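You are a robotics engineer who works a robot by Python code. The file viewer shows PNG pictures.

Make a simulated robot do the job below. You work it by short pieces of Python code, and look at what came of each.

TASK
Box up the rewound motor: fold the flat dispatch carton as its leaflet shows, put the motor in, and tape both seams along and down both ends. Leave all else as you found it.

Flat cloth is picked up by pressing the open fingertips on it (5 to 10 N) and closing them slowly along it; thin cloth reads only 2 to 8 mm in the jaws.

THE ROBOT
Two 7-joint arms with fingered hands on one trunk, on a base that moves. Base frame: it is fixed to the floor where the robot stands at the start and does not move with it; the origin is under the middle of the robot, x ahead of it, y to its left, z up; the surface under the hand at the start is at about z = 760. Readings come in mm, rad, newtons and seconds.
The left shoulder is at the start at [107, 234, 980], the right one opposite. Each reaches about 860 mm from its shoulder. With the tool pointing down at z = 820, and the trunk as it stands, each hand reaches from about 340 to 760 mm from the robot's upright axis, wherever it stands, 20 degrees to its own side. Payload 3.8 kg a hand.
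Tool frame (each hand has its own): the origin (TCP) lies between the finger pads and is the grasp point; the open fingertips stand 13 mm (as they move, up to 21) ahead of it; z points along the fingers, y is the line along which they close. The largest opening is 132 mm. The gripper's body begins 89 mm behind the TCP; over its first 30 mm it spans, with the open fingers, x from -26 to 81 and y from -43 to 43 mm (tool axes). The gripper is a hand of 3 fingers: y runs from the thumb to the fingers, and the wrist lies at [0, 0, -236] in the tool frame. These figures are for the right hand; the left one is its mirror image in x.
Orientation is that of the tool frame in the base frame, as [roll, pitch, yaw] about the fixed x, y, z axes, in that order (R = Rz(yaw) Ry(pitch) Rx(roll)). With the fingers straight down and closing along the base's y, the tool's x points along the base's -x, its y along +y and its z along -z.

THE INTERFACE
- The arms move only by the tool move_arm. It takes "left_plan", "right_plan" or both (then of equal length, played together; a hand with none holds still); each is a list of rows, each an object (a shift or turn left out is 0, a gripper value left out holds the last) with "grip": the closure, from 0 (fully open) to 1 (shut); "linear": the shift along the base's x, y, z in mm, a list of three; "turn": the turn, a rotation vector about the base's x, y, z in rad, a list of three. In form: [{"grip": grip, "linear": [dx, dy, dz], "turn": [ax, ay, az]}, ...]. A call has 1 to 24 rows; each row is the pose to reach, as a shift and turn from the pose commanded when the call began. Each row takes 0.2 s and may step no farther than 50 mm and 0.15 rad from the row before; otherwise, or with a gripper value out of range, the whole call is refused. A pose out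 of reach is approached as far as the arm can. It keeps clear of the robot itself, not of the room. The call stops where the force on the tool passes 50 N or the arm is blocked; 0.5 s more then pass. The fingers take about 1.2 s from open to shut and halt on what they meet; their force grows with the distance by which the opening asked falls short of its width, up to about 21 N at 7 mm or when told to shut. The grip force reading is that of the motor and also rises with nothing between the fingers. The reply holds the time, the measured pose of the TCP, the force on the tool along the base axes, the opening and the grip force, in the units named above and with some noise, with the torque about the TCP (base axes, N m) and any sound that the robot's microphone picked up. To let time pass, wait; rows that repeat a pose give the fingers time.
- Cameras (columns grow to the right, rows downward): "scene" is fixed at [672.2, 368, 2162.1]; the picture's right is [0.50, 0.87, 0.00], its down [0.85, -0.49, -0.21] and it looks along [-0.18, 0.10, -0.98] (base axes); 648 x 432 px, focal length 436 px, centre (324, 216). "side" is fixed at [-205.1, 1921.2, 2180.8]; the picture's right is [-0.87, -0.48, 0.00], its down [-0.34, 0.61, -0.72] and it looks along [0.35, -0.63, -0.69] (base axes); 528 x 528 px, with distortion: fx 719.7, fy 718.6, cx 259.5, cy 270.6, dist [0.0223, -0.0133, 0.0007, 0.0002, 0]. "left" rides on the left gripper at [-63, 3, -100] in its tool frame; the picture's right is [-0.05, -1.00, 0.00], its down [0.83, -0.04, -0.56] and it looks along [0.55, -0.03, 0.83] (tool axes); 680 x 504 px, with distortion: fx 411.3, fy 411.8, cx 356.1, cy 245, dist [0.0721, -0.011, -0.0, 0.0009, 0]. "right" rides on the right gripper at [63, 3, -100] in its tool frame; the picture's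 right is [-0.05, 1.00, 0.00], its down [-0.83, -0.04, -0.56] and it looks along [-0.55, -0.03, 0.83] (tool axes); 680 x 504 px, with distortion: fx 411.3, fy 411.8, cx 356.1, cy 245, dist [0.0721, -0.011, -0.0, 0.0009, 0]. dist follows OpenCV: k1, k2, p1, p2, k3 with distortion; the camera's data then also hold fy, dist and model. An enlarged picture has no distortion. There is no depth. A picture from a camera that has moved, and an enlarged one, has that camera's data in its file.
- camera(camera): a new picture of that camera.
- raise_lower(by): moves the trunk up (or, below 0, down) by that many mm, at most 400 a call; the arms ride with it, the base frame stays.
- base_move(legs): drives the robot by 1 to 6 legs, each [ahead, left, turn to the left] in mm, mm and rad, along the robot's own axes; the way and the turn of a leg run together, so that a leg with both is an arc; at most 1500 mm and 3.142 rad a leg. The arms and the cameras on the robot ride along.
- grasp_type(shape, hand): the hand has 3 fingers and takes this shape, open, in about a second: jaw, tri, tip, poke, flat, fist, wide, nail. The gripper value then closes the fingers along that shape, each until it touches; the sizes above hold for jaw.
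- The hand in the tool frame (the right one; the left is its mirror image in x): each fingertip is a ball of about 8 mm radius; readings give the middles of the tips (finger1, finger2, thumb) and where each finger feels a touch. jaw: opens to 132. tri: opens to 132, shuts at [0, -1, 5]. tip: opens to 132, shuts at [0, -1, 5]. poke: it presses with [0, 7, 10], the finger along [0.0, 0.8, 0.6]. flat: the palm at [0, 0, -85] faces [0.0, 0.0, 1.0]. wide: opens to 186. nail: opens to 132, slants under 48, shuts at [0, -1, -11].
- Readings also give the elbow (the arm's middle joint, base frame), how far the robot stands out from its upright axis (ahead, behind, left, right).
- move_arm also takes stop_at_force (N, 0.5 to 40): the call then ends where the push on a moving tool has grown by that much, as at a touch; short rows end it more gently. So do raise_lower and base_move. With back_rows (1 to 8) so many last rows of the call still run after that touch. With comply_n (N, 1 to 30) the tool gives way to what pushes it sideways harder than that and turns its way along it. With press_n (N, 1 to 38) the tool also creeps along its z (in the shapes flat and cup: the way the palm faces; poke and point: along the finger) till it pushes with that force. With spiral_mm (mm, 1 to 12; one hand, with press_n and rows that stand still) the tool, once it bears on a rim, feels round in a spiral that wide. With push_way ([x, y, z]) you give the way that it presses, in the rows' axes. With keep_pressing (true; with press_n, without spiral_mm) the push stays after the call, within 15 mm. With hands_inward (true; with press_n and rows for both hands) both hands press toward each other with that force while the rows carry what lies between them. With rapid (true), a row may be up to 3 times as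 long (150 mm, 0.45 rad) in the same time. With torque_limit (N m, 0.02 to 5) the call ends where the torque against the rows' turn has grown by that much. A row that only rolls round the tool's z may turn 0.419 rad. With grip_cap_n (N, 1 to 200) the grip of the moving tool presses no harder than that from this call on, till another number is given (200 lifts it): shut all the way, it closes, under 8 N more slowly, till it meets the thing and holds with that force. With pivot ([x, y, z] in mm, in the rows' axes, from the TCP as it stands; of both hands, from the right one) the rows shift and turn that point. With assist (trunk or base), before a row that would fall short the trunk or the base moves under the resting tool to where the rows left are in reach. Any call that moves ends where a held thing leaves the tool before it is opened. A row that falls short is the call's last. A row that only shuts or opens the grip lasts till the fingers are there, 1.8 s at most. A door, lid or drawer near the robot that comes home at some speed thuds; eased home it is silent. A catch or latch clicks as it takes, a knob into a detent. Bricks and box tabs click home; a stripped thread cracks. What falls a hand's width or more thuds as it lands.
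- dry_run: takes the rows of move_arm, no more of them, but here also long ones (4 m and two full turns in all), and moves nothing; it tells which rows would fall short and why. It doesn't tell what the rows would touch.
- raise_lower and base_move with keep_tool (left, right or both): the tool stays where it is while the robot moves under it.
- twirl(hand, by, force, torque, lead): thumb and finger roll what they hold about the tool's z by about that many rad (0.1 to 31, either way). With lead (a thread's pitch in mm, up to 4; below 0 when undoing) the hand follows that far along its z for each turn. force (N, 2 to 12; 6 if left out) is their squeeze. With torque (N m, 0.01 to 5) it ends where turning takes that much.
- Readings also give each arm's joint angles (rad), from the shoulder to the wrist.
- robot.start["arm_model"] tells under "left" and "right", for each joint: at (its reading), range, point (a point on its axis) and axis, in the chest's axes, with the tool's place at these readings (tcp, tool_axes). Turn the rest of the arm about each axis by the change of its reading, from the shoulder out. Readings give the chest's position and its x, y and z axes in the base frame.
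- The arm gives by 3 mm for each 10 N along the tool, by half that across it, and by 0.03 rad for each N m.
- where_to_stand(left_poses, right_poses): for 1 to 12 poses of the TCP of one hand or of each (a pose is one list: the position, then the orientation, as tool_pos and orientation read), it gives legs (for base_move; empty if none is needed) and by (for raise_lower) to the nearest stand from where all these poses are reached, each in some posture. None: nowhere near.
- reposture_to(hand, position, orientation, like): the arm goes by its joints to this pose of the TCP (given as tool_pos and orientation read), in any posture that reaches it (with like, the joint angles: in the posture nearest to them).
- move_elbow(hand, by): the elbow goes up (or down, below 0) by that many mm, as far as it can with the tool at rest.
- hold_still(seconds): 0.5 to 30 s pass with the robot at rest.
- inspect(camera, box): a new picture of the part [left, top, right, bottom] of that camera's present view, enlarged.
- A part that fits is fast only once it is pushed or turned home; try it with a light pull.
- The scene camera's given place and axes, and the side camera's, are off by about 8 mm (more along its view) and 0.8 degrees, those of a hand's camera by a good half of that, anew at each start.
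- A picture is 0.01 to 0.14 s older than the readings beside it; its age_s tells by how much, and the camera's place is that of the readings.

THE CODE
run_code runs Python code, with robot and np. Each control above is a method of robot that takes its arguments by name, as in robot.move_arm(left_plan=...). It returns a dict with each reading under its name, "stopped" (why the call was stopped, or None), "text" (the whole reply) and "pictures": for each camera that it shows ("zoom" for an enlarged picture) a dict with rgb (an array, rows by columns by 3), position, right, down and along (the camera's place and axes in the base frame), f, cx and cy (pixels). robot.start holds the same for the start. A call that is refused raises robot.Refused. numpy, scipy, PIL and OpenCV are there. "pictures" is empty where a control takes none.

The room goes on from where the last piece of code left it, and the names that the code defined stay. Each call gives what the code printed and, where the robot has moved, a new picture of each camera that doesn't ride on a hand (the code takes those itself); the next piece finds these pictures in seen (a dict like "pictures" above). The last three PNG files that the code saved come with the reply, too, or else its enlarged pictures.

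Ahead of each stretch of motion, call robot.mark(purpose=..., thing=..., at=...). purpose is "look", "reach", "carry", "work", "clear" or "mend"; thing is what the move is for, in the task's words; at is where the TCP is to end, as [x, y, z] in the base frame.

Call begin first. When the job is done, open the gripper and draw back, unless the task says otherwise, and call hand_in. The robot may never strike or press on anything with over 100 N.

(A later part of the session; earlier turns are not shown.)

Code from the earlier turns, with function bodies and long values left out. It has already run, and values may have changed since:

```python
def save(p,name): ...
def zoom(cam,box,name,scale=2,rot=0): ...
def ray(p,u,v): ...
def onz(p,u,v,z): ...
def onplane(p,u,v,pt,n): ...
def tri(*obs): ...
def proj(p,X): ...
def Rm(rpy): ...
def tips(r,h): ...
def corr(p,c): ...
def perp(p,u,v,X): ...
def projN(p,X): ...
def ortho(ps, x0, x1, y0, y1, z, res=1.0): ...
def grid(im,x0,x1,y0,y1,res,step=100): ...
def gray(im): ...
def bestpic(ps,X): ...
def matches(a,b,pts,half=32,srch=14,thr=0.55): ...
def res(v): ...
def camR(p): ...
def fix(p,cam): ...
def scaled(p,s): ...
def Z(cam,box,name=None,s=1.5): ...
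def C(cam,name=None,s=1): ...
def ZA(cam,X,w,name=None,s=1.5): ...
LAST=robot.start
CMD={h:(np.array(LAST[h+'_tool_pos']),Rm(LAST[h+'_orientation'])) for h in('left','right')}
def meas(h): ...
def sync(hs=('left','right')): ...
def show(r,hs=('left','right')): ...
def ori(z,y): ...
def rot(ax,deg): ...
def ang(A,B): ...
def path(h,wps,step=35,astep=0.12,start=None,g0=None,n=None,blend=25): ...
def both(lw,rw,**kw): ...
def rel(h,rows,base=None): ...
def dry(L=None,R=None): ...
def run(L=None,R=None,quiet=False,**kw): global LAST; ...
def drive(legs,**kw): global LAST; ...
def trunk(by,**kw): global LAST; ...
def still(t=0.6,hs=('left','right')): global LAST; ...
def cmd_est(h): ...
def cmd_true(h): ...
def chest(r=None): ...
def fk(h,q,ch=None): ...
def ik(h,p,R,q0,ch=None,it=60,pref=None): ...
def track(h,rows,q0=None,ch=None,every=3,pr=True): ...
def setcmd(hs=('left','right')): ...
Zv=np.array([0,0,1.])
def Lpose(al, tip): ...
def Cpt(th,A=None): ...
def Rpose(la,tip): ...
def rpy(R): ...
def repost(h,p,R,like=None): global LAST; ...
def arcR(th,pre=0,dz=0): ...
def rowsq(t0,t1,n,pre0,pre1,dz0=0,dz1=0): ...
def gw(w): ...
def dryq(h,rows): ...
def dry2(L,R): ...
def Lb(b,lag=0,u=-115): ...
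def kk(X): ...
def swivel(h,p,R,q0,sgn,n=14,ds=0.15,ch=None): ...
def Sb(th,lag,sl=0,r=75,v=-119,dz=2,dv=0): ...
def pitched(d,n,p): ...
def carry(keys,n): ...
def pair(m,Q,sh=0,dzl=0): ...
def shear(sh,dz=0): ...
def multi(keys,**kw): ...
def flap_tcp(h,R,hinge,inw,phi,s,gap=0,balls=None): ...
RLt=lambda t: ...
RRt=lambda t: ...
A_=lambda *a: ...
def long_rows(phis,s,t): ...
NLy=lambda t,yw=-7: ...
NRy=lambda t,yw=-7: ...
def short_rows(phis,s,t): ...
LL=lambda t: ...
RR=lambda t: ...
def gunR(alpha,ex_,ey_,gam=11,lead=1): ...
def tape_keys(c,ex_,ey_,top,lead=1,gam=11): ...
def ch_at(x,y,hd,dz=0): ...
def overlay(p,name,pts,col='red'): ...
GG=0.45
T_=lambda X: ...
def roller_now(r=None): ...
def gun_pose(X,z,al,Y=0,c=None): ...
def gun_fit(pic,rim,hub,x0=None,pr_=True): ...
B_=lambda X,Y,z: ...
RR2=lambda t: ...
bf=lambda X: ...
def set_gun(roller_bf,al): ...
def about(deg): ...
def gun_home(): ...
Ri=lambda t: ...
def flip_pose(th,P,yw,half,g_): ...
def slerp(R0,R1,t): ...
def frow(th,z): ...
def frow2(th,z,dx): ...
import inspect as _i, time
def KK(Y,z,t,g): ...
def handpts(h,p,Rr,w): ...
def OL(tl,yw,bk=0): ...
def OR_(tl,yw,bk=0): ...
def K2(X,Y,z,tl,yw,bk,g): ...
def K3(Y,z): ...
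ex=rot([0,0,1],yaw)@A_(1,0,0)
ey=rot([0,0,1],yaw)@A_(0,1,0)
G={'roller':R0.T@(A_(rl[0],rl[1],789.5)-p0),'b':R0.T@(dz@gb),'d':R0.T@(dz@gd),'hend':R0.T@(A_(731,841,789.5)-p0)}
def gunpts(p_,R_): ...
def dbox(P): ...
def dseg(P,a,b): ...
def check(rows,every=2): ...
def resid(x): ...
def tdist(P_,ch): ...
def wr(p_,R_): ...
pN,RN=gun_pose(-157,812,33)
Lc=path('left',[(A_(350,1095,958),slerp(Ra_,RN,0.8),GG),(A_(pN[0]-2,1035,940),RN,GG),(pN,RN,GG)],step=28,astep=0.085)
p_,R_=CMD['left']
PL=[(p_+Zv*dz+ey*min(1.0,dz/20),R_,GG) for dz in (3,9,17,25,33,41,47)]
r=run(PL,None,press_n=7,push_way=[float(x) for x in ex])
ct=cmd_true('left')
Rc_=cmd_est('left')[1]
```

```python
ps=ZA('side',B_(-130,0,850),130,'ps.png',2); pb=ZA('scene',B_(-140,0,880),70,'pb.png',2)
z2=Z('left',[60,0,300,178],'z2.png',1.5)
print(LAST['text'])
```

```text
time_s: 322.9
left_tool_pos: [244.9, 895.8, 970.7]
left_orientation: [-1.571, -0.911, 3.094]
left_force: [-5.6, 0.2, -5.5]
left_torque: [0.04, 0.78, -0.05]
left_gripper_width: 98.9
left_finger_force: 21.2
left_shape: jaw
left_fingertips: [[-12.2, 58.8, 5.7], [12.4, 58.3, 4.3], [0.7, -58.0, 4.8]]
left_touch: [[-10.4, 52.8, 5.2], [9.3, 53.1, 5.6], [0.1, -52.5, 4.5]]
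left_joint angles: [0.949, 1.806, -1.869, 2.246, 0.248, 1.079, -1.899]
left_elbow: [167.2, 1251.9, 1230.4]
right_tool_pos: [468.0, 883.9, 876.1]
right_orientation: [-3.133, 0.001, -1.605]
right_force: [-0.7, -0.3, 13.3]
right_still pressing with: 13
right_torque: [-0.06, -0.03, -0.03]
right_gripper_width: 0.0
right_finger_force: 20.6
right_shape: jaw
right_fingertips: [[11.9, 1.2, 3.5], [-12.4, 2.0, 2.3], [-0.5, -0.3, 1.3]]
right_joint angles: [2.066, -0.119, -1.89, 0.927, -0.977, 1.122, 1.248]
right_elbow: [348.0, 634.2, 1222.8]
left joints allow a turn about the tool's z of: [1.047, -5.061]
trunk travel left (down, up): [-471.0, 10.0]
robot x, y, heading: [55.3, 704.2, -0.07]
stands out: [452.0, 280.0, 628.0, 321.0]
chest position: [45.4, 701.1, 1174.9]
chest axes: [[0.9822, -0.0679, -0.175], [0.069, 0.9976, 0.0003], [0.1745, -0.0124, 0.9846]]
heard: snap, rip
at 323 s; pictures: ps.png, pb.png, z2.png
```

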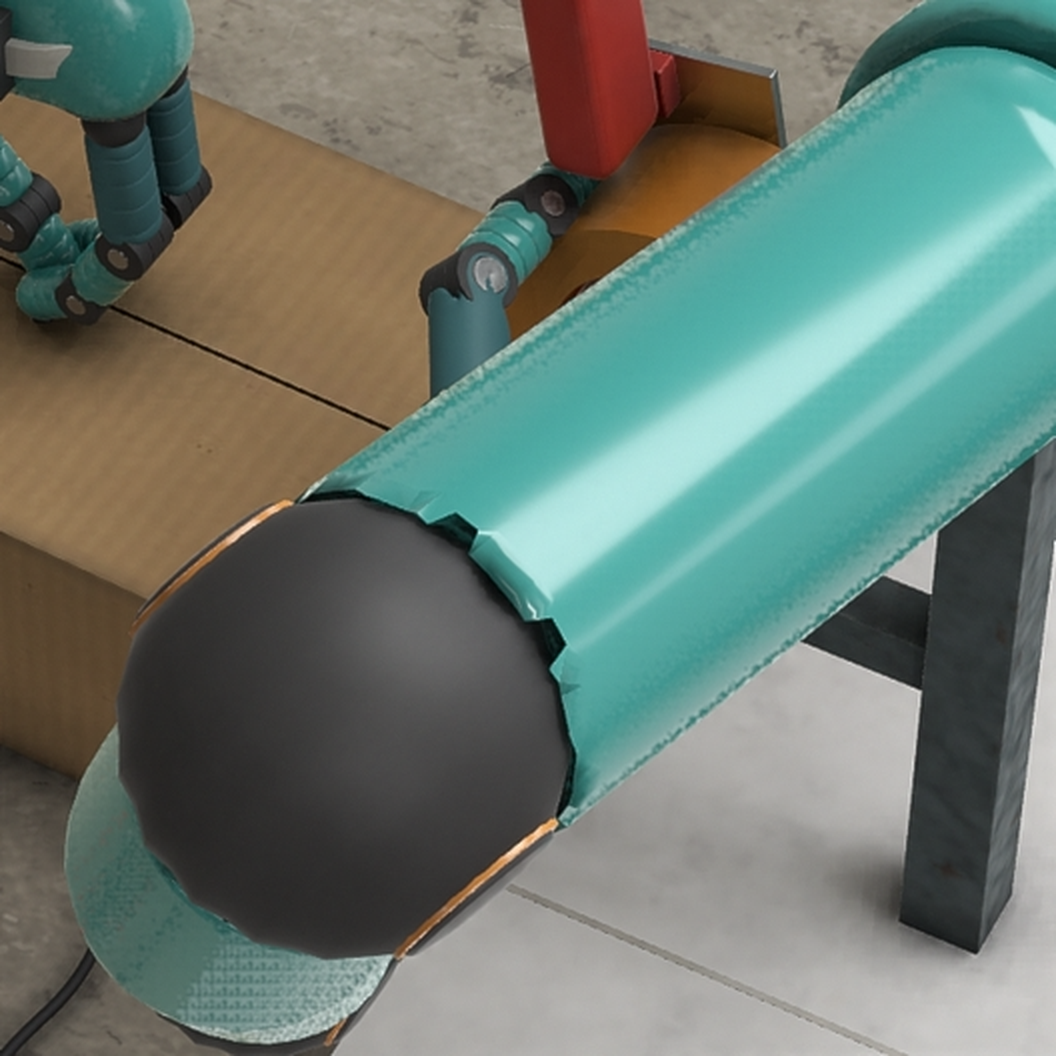

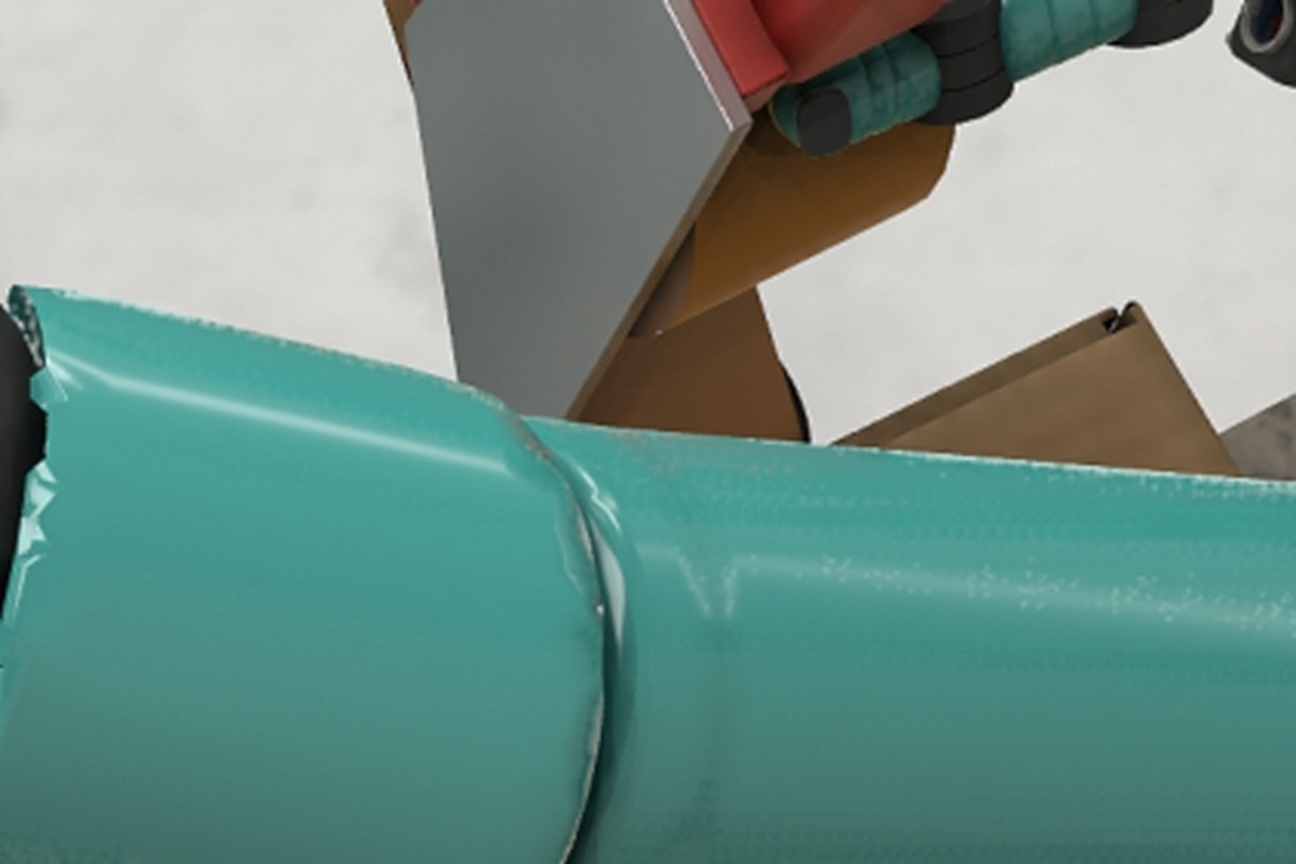

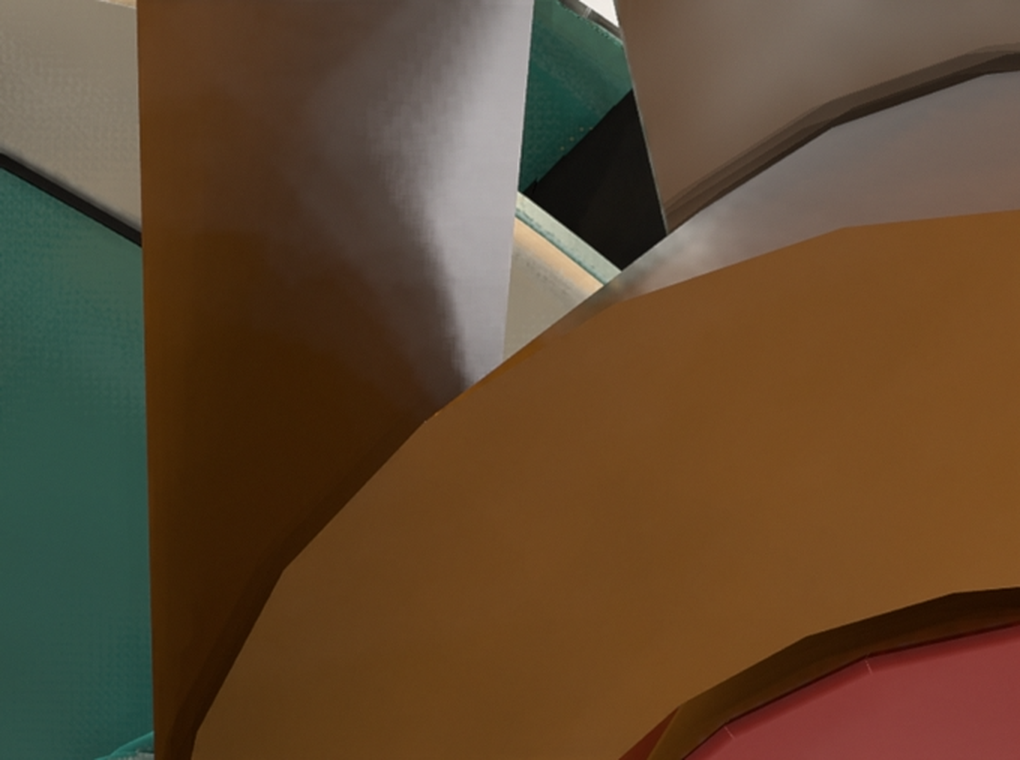

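```python
setcmd(['left'])
robot.mark(purpose='mend',thing='tape on the top seam (start it again on the near end)',at=gun_pose(-143,810,33)[0].round().tolist())
PL=[gun_pose(X,z,33,Y=0.5)+(GG,) for X,z in [(-146,857),(-158,851),(-164,838),(-162,821),(-155,811)]]
r=run(PL,None); print(roller_now())
a=C('left','a.png',1.5); pb=ZA('scene',B_(-140,0,880),70,'pb.png',2)
```

```text
t 324.4 stopped: None
  left [228.5 895.8 924.3] z [-0.03, -1.0, -0.0] y [-0.77, 0.03, -0.64] F [0.4, 0.5, -5.2] T [0.03, 0.04, 0.03] w 98.6 gf 21.2 
      q [0.838, 1.688, -1.89, 2.166, 0.274, 1.068, -2.082] elb [182.8, 1250.4, 1196.3]
  > left_touch: [[-11.3, 52.9, 4.9], [10.1, 52.9, 5.7], [-0.1, -52.0, 4.9]]
  > right_still pressing with: 13
  > left joints allow a turn about the tool's z of: [1.047, -5.236]
  > heard: snap
[-154.7    0.1  811.2]
at 324 s; pictures: scene, side, a.png, pb.png
```

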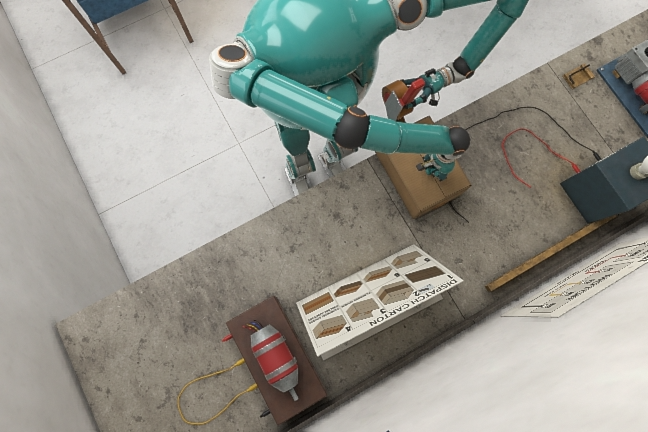

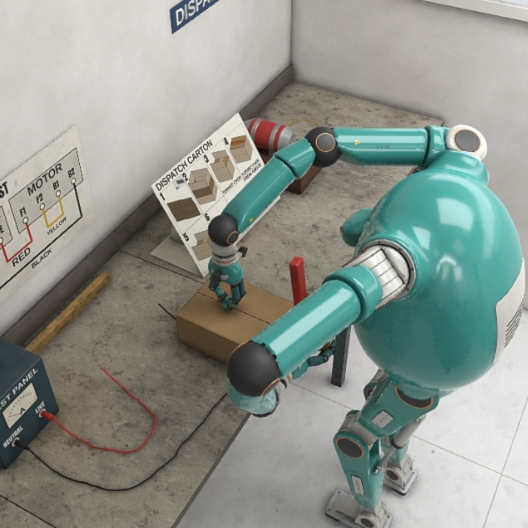

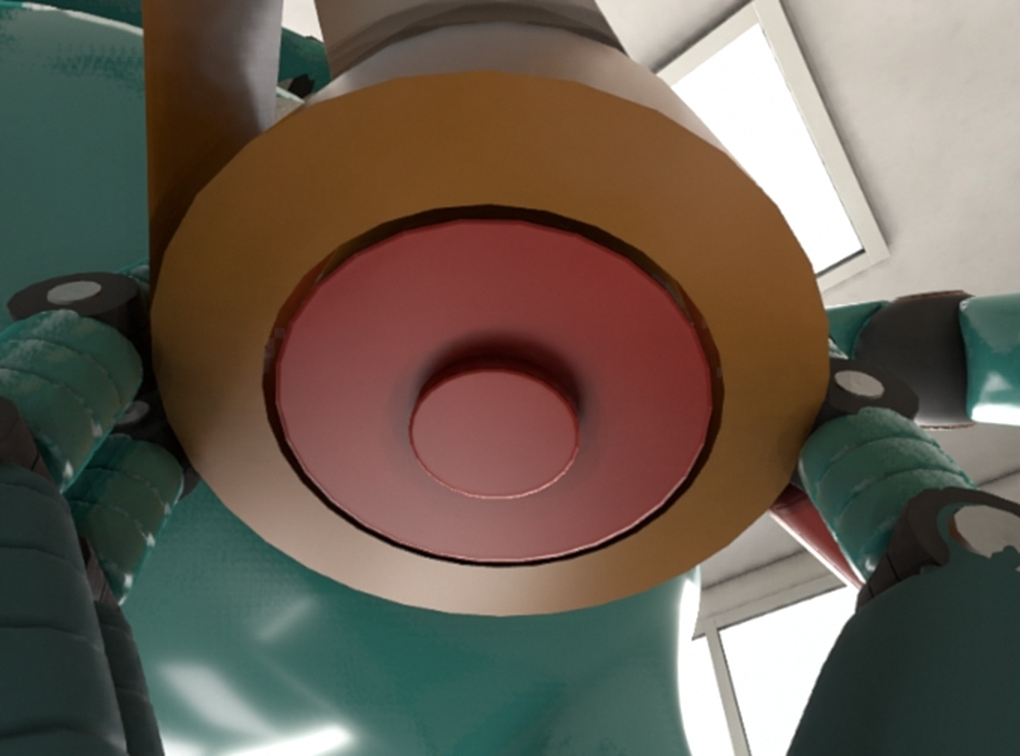

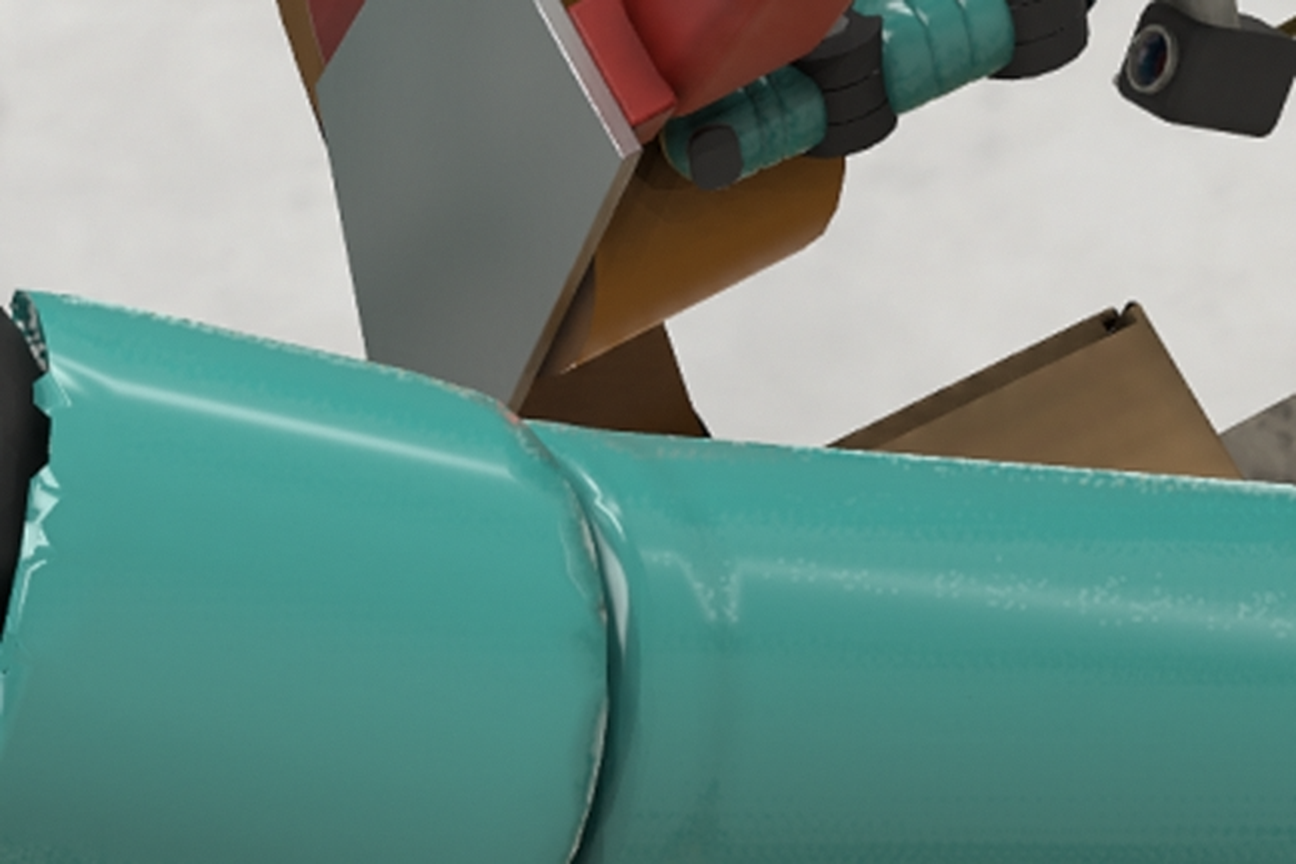

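```python
PL=[gun_pose(X,811,33,Y=1)+(GG,) for X in (-147,-141,-136,-132.5,-132.5,-132.5)]
r=run(PL,None); print(roller_now()); 
a=C('left','a.png',1.5)
```

```text
t 325.6 stopped: None
  left [246.5 896.4 925.5] z [-0.03, -1.0, -0.0] y [-0.79, 0.03, -0.61] F [-9.3, 0.1, -2.4] T [0.03, 0.89, -0.09] w 98.7 gf 20.8 
      q [0.867, 1.669, -1.866, 2.131, 0.283, 1.079, -1.998] elb [187.6, 1252.8, 1191.2]
  > left_mean force: [-8.1, 0.45, -3.11]
  > left_touch: [[-10.9, 53.2, 5.0], [10.1, 52.7, 5.5], [0.1, -51.8, 5.2]]
  > right_mean force: [-0.06, -0.52, 12.78]
  > right_still pressing with: 13
  > left joints allow a turn about the tool's z of: [1.047, -5.236]
  > heard: rip
[-140.4    0.9  811. ]
at 326 s; pictures: scene, side, a.png
```

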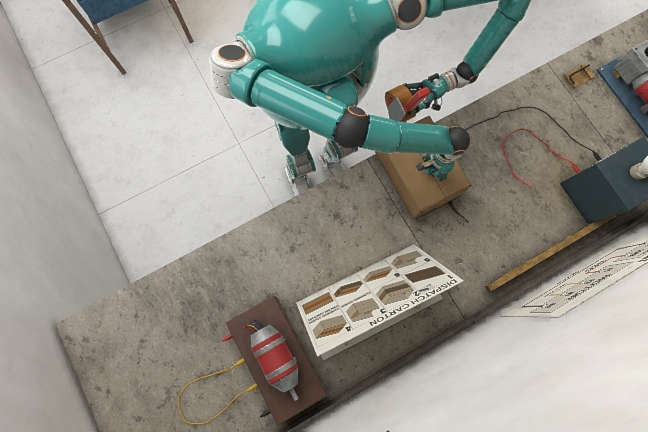

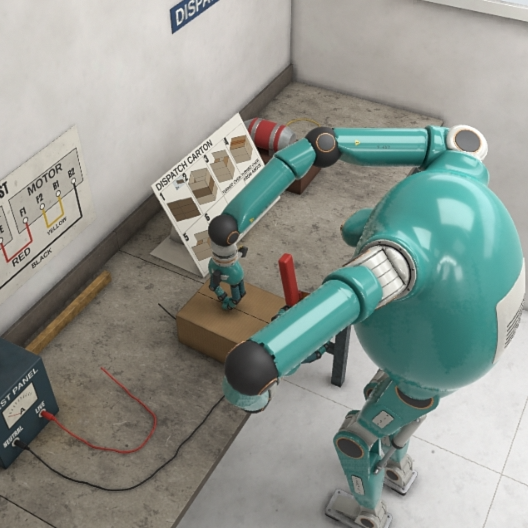

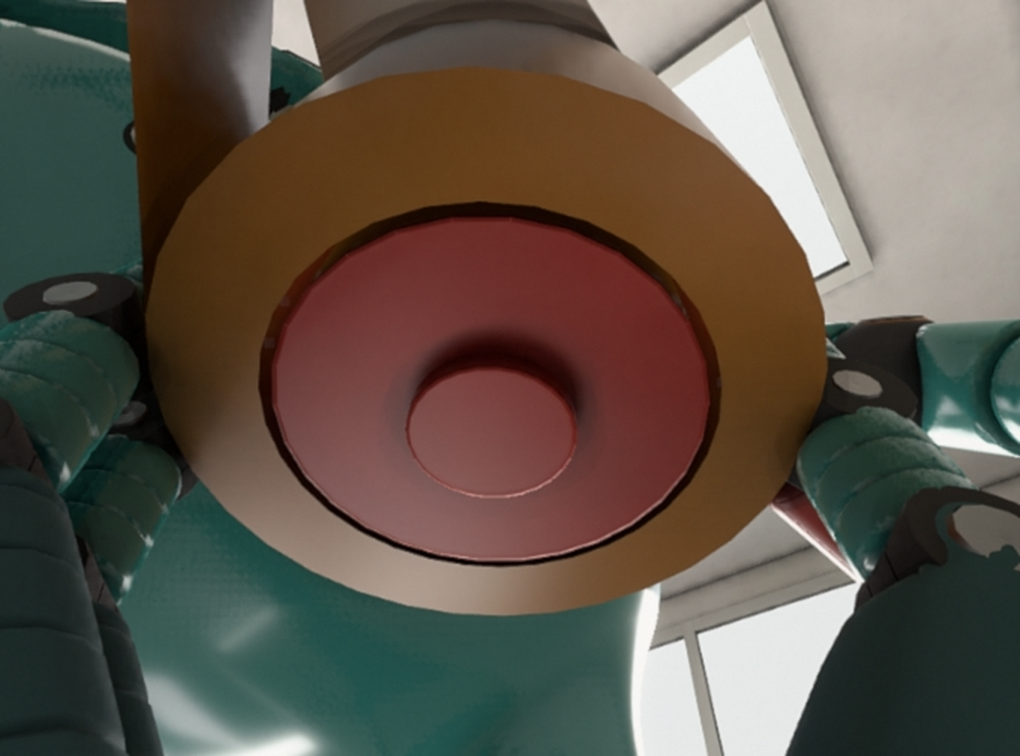

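```python
robot.mark(purpose='work',thing='tape on the top seam (down the near end)',at=gun_pose(-141,858,33)[0].round().tolist())
PL=[gun_pose(X,z,33,Y=1)+(GG,) for X,z in [(-132,814),(-131.8,821),(-131.8,831),(-131.8,842),(-131.8,852),(-131.8,859)]]
r=run(PL,None); print(roller_now()); 
a=C('left','a.png',1.5)
```

```text
t 327.1 stopped: None
  left [247.9 896.8 973.3] z [-0.04, -1.0, -0.01] y [-0.79, 0.03, -0.61] F [-6.0, 0.9, -5.7] T [0.05, 0.85, -0.08] w 98.9 gf 20.8 
      q [0.909, 1.812, -1.824, 2.25, 0.257, 1.072, -1.897] elb [164.1, 1253.7, 1230.1]
  > left_touch: [[-10.8, 54.1, 4.7], [9.0, 53.3, 4.9], [0.3, -51.0, 4.6]]
  > right_still pressing with: 13
  > left joints allow a turn about the tool's z of: [1.047, -5.061]
  > heard: snap, rip
[-138.8    1.9  858.8]
at 327 s; pictures: scene, side, a.png
```

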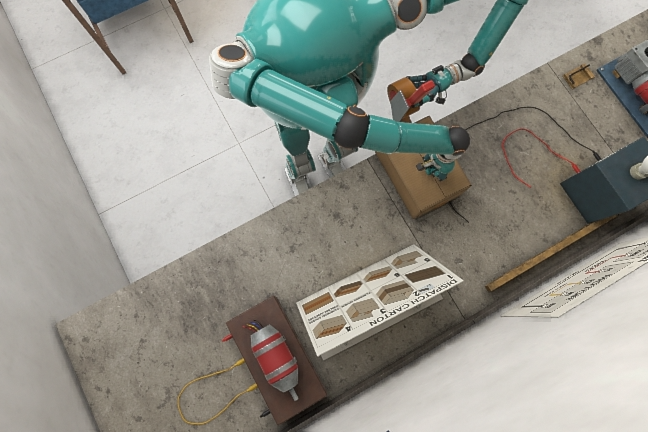

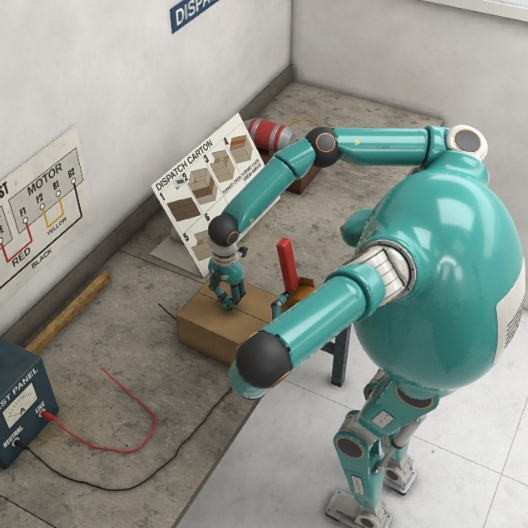

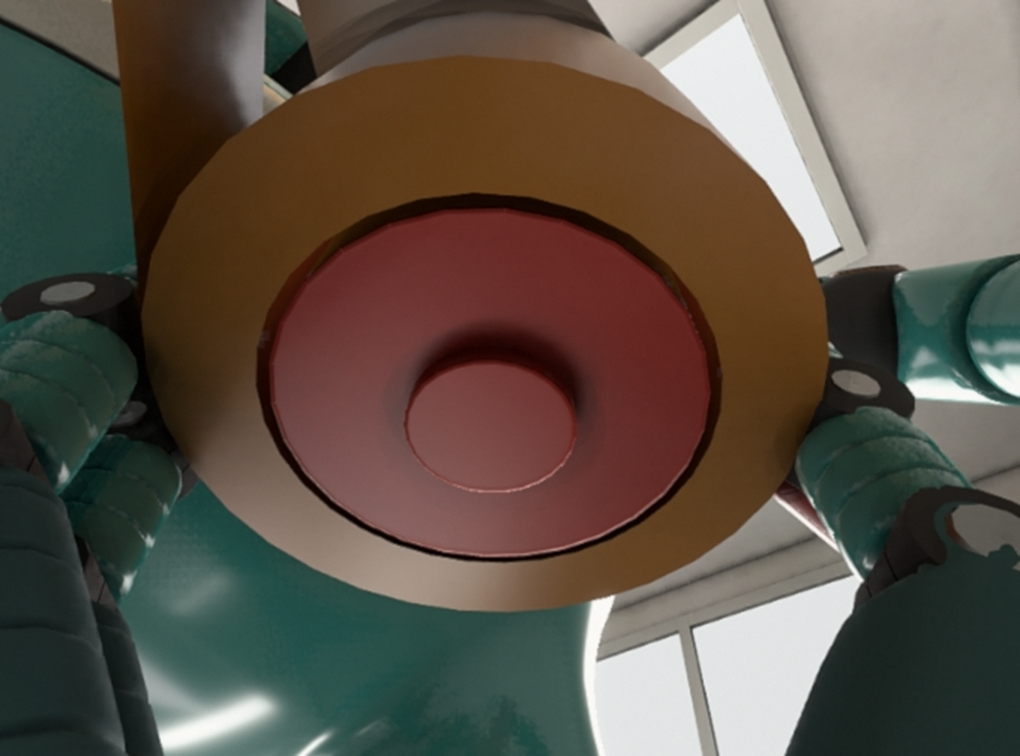

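```python
x0=gun_fit(a,[(163,330),(834,350),(497,77),(510,620),(268,145),(740,165),(240,520),(765,520)],[(418,432),(586,436),(502,371),(502,500)])
x1=gun_fit(a,[(142,320),(828,340),(480,56),(505,611),(258,118),(700,110),(215,500),(760,515)],[(405,422),(576,426),(490,360),(491,491)])
p_,R_=meas('left')
T_=lambda uv,z: (R_.T@(onplane(a,*uv,p_+R_[:,2]*z,R_[:,2])-p_)).round(1)
print('plate0',T_((324,0),31),T_((597,0),31),'tape0',T_((163,0),-19))
print('plate1',T_((299,0),31),T_((587,0),31),'tape1',T_((116,0),-19))
pb=ZA('scene',B_(-140,0,880),70,'pb.png',2)
print('roller end seen',bf(onz(pb,800,420,858)))
```

```text
centre [ -2.9  -0.5 -18.7] tilt [-2.1 -0.1] rms 0.69
centre [ -5.6   1.2 -19.6] tilt [-1.1  0. ] rms 0.81
plate0 [-58.6  34.9  31. ] [-61.5 -14.7  31. ] tape0 [-61.3  38.9 -19. ]
plate1 [-58.3  39.3  31. ] [-61.4 -12.8  31. ] tape1 [-60.9  44.  -19. ]
roller end seen [-139.9   31.7  858. ]
at 327 s; pictures: pb.png
```

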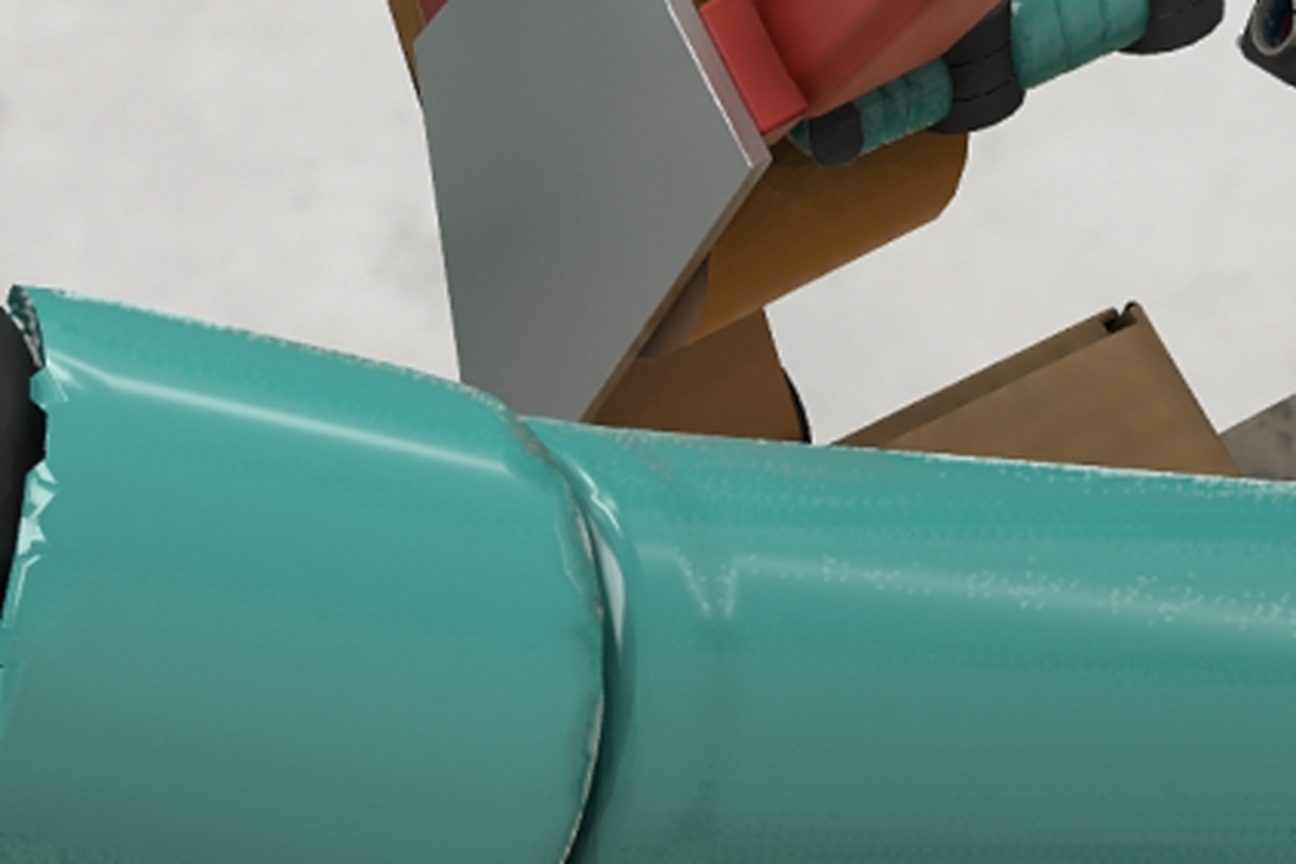

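```python
G0={k:v.copy() for k,v in G.items()}
def reseat(dx,dy,deg):
    Q=rot([0,0,1],deg); c=G0['roll']
    for k in('roller','hend','blade','roll'): G[k]=c+A_(dx,dy,0)+Q@(G0[k]-c)
    for k in('b','d'): G[k]=Q@G0[k]
reseat(-2.7,1.7,-2.3); print(G['roller']-G0['roller'],roller_now(),bf(CMD['left'][0]+CMD['left'][1]@G['roller']))
def alpha_now(R_=None):
    b_=(meas('left')[1] if R_ is None else R_)@G['b']; return float(np.degrees(np.arctan2(-b_@ex,b_[2])))
al=alpha_now(CMD['left'][1]); print(al)
PL=[gun_pose(X,z,a_,Y=0.5)+(GG,) for X,z,a_ in [(-136,860,al),(-135.5,866,al+.5),(-134.5,870.5,al+1),(-131.5,873,al+1.5),(-126,874,33),(-117,874.3,33)]]
robot.mark(purpose='work',thing='tape on the top seam',at=gun_pose(-80,878,33)[0].round().tolist())
r=run(PL,None); print(roller_now())
a=C('left','a.png',1.5); pb=ZA('scene',B_(-120,0,880),70,'pb.png',2); ps=ZA('side',B_(-130,0,850),130,'ps.png',2)
```

```text
[-1.2  6.3  0. ] [-143.1    1.9  854. ] [-135.9    1.   854.1]
30.700008727934204
t 328.7 stopped: None
  left [265.6 896.3 990.4] z [-0.03, -1.0, -0.0] y [-0.74, 0.03, -0.67] F [-0.4, -0.5, -3.3] T [-0.02, 0.02, 0.01] w 98.4 gf 21.0 
      q [0.944, 1.852, -1.775, 2.264, 0.267, 1.075, -1.89] elb [159.5, 1249.5, 1239.5]
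  > left_touch: [[-10.7, 53.4, 5.0], [8.9, 53.8, 5.5], [0.3, -52.0, 4.6]]
  > right_still pressing with: 13
  > left joints allow a turn about the tool's z of: [1.047, -4.887]
  > heard: rip
[-116.9    2.2  874.3]
at 329 s; pictures: scene, side, a.png, pb.png, ps.png
```

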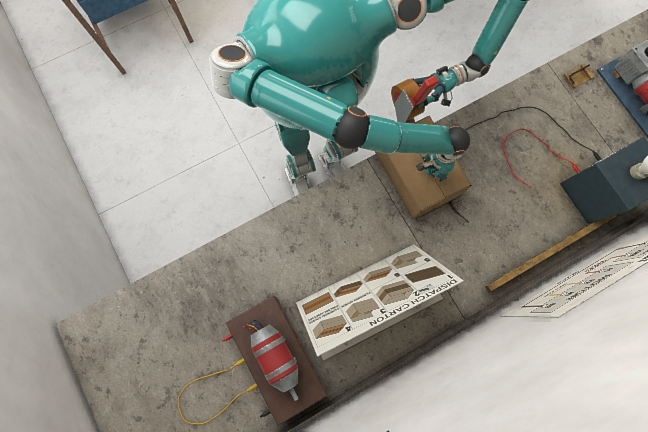

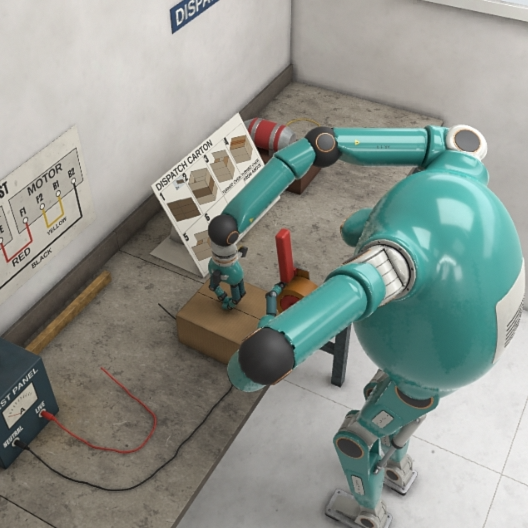

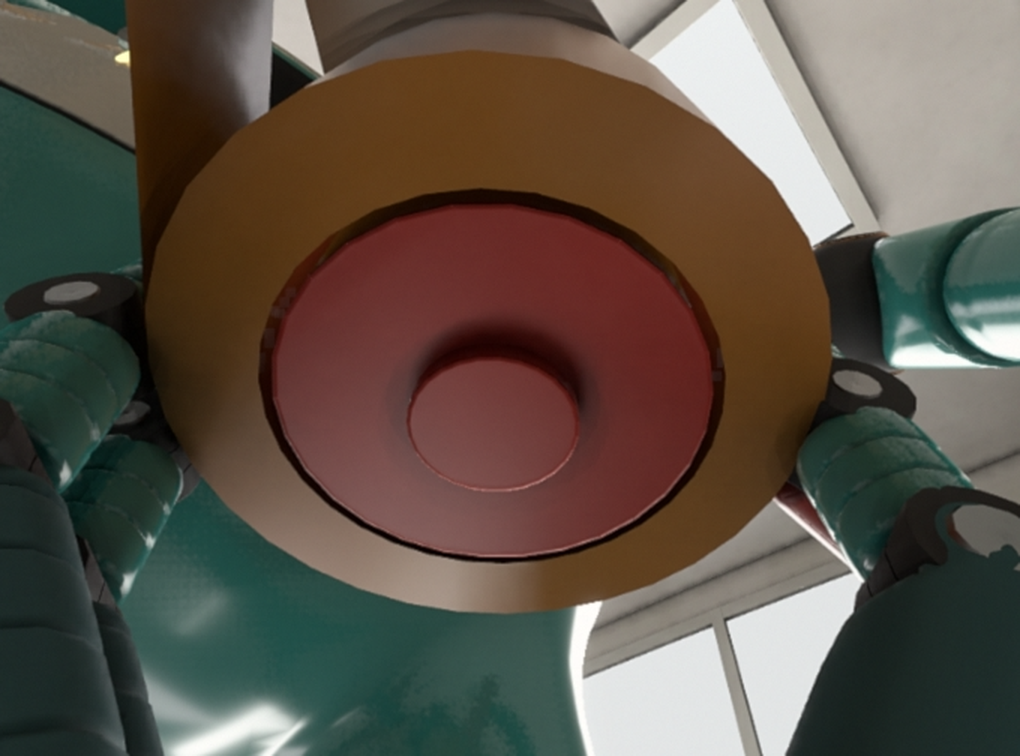

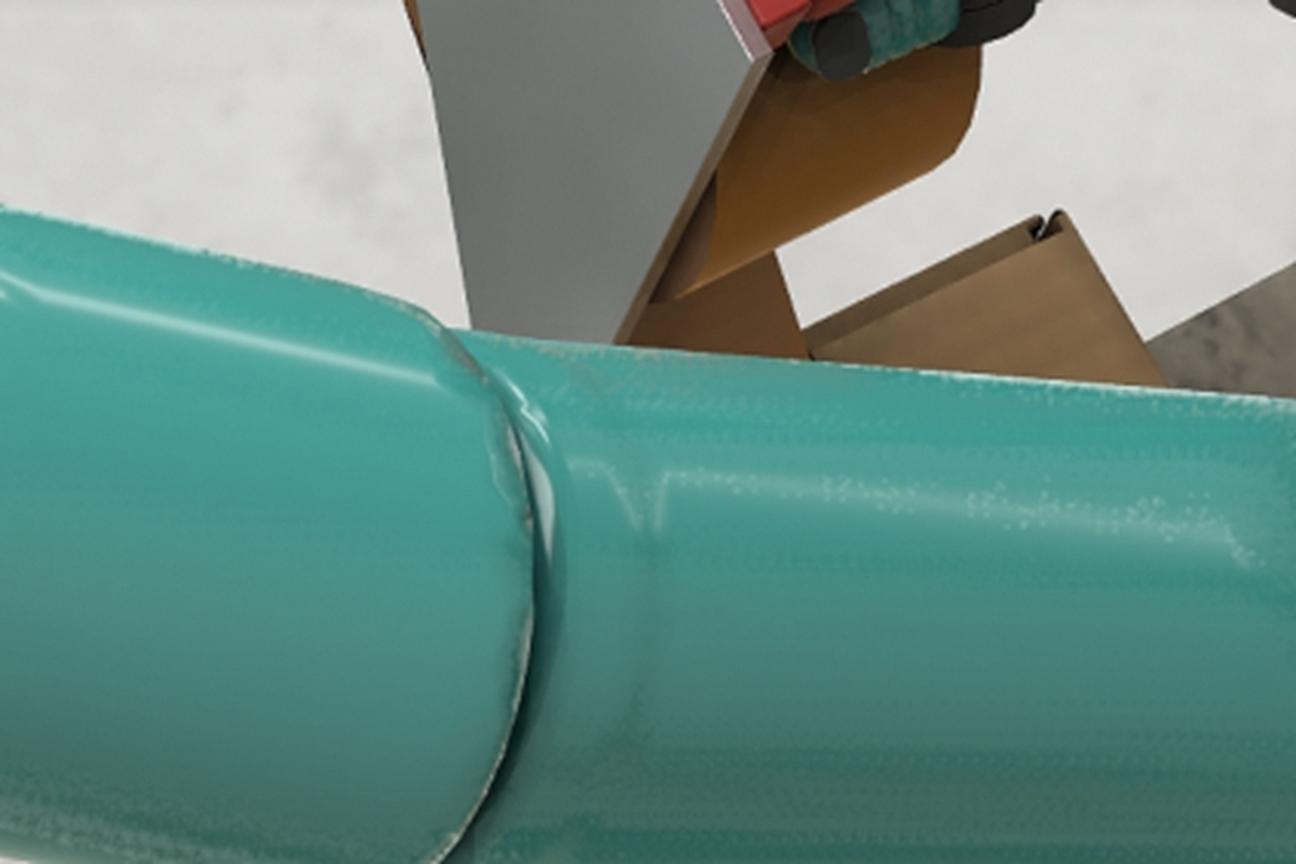

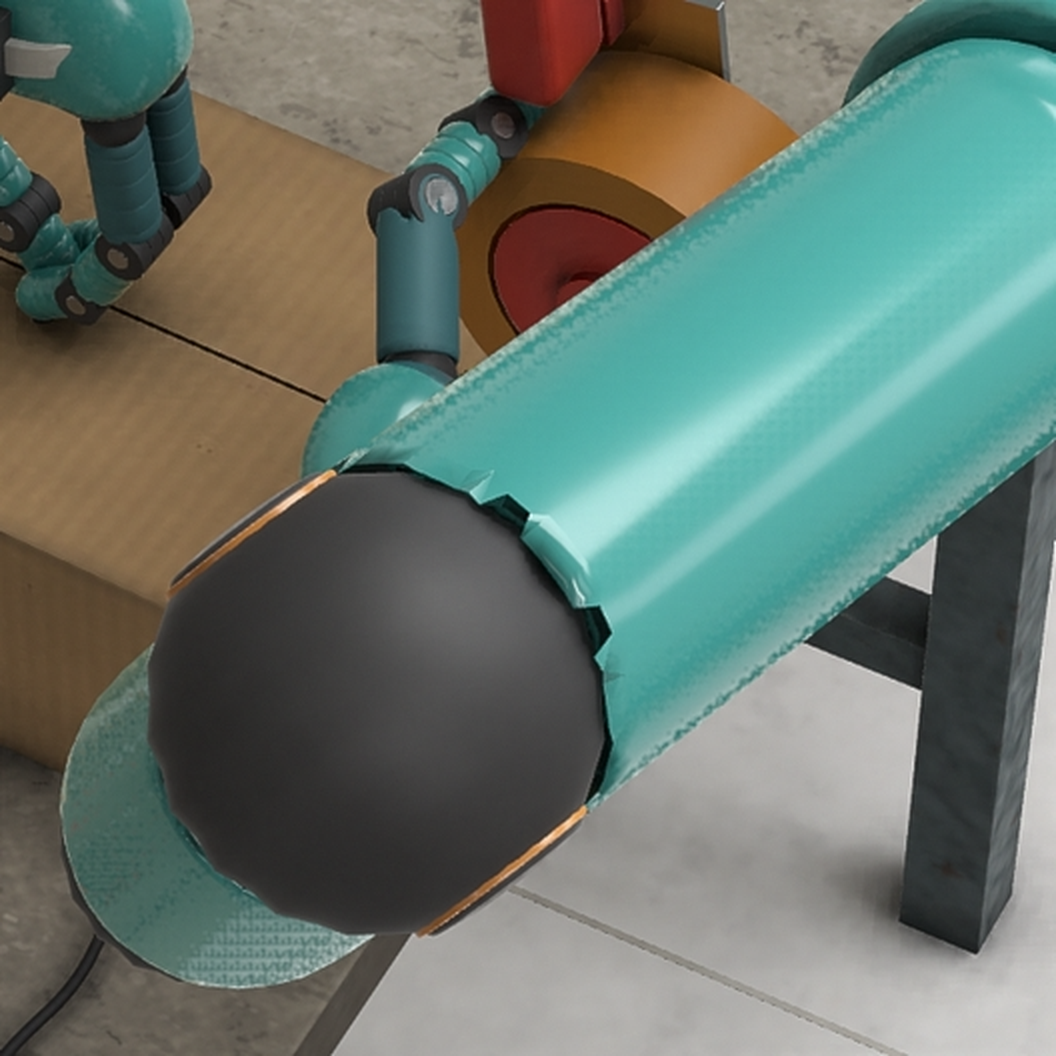

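```python
PL=[gun_pose(X,z,33,Y=-0.5)+(GG,) for X,z in [(-122,873),(-123,871),(-123,870.5),(-123,870.5),(-123,870.5),(-119,870.5),(-111,870.5),(-101,870.5),(-91,870.5),(-82,870.5)]]
r=run(PL,None,press_n=8,push_way=[0,0,-1]); print(roller_now())
a=C('left','a.png',1.5); pb=ZA('scene',B_(-100,0,880),70,'pb.png',2); ps=ZA('side',B_(-130,0,850),130,'ps.png',2)
```

```text
t 331.1 stopped: None
  left [299.9 892.6 988.9] z [-0.04, -1.0, -0.0] y [-0.73, 0.03, -0.68] F [-0.6, 0.0, 3.6] T [-0.01, -0.24, 0.01] w 97.7 gf 20.7 
      q [0.974, 1.787, -1.719, 2.187, 0.293, 1.075, -1.829] elb [174.1, 1248.9, 1227.3]
  > left_touch: [[-11.3, 51.4, 4.9], [8.8, 50.8, 4.6], [-0.4, -53.7, 4.3]]
  > right_still pressing with: 13
  > left joints allow a turn about the tool's z of: [1.222, -4.887]
  > heard: rip
[-81.1  -0.7 873.4]
at 331 s; pictures: scene, side, a.png, pb.png, ps.png
```

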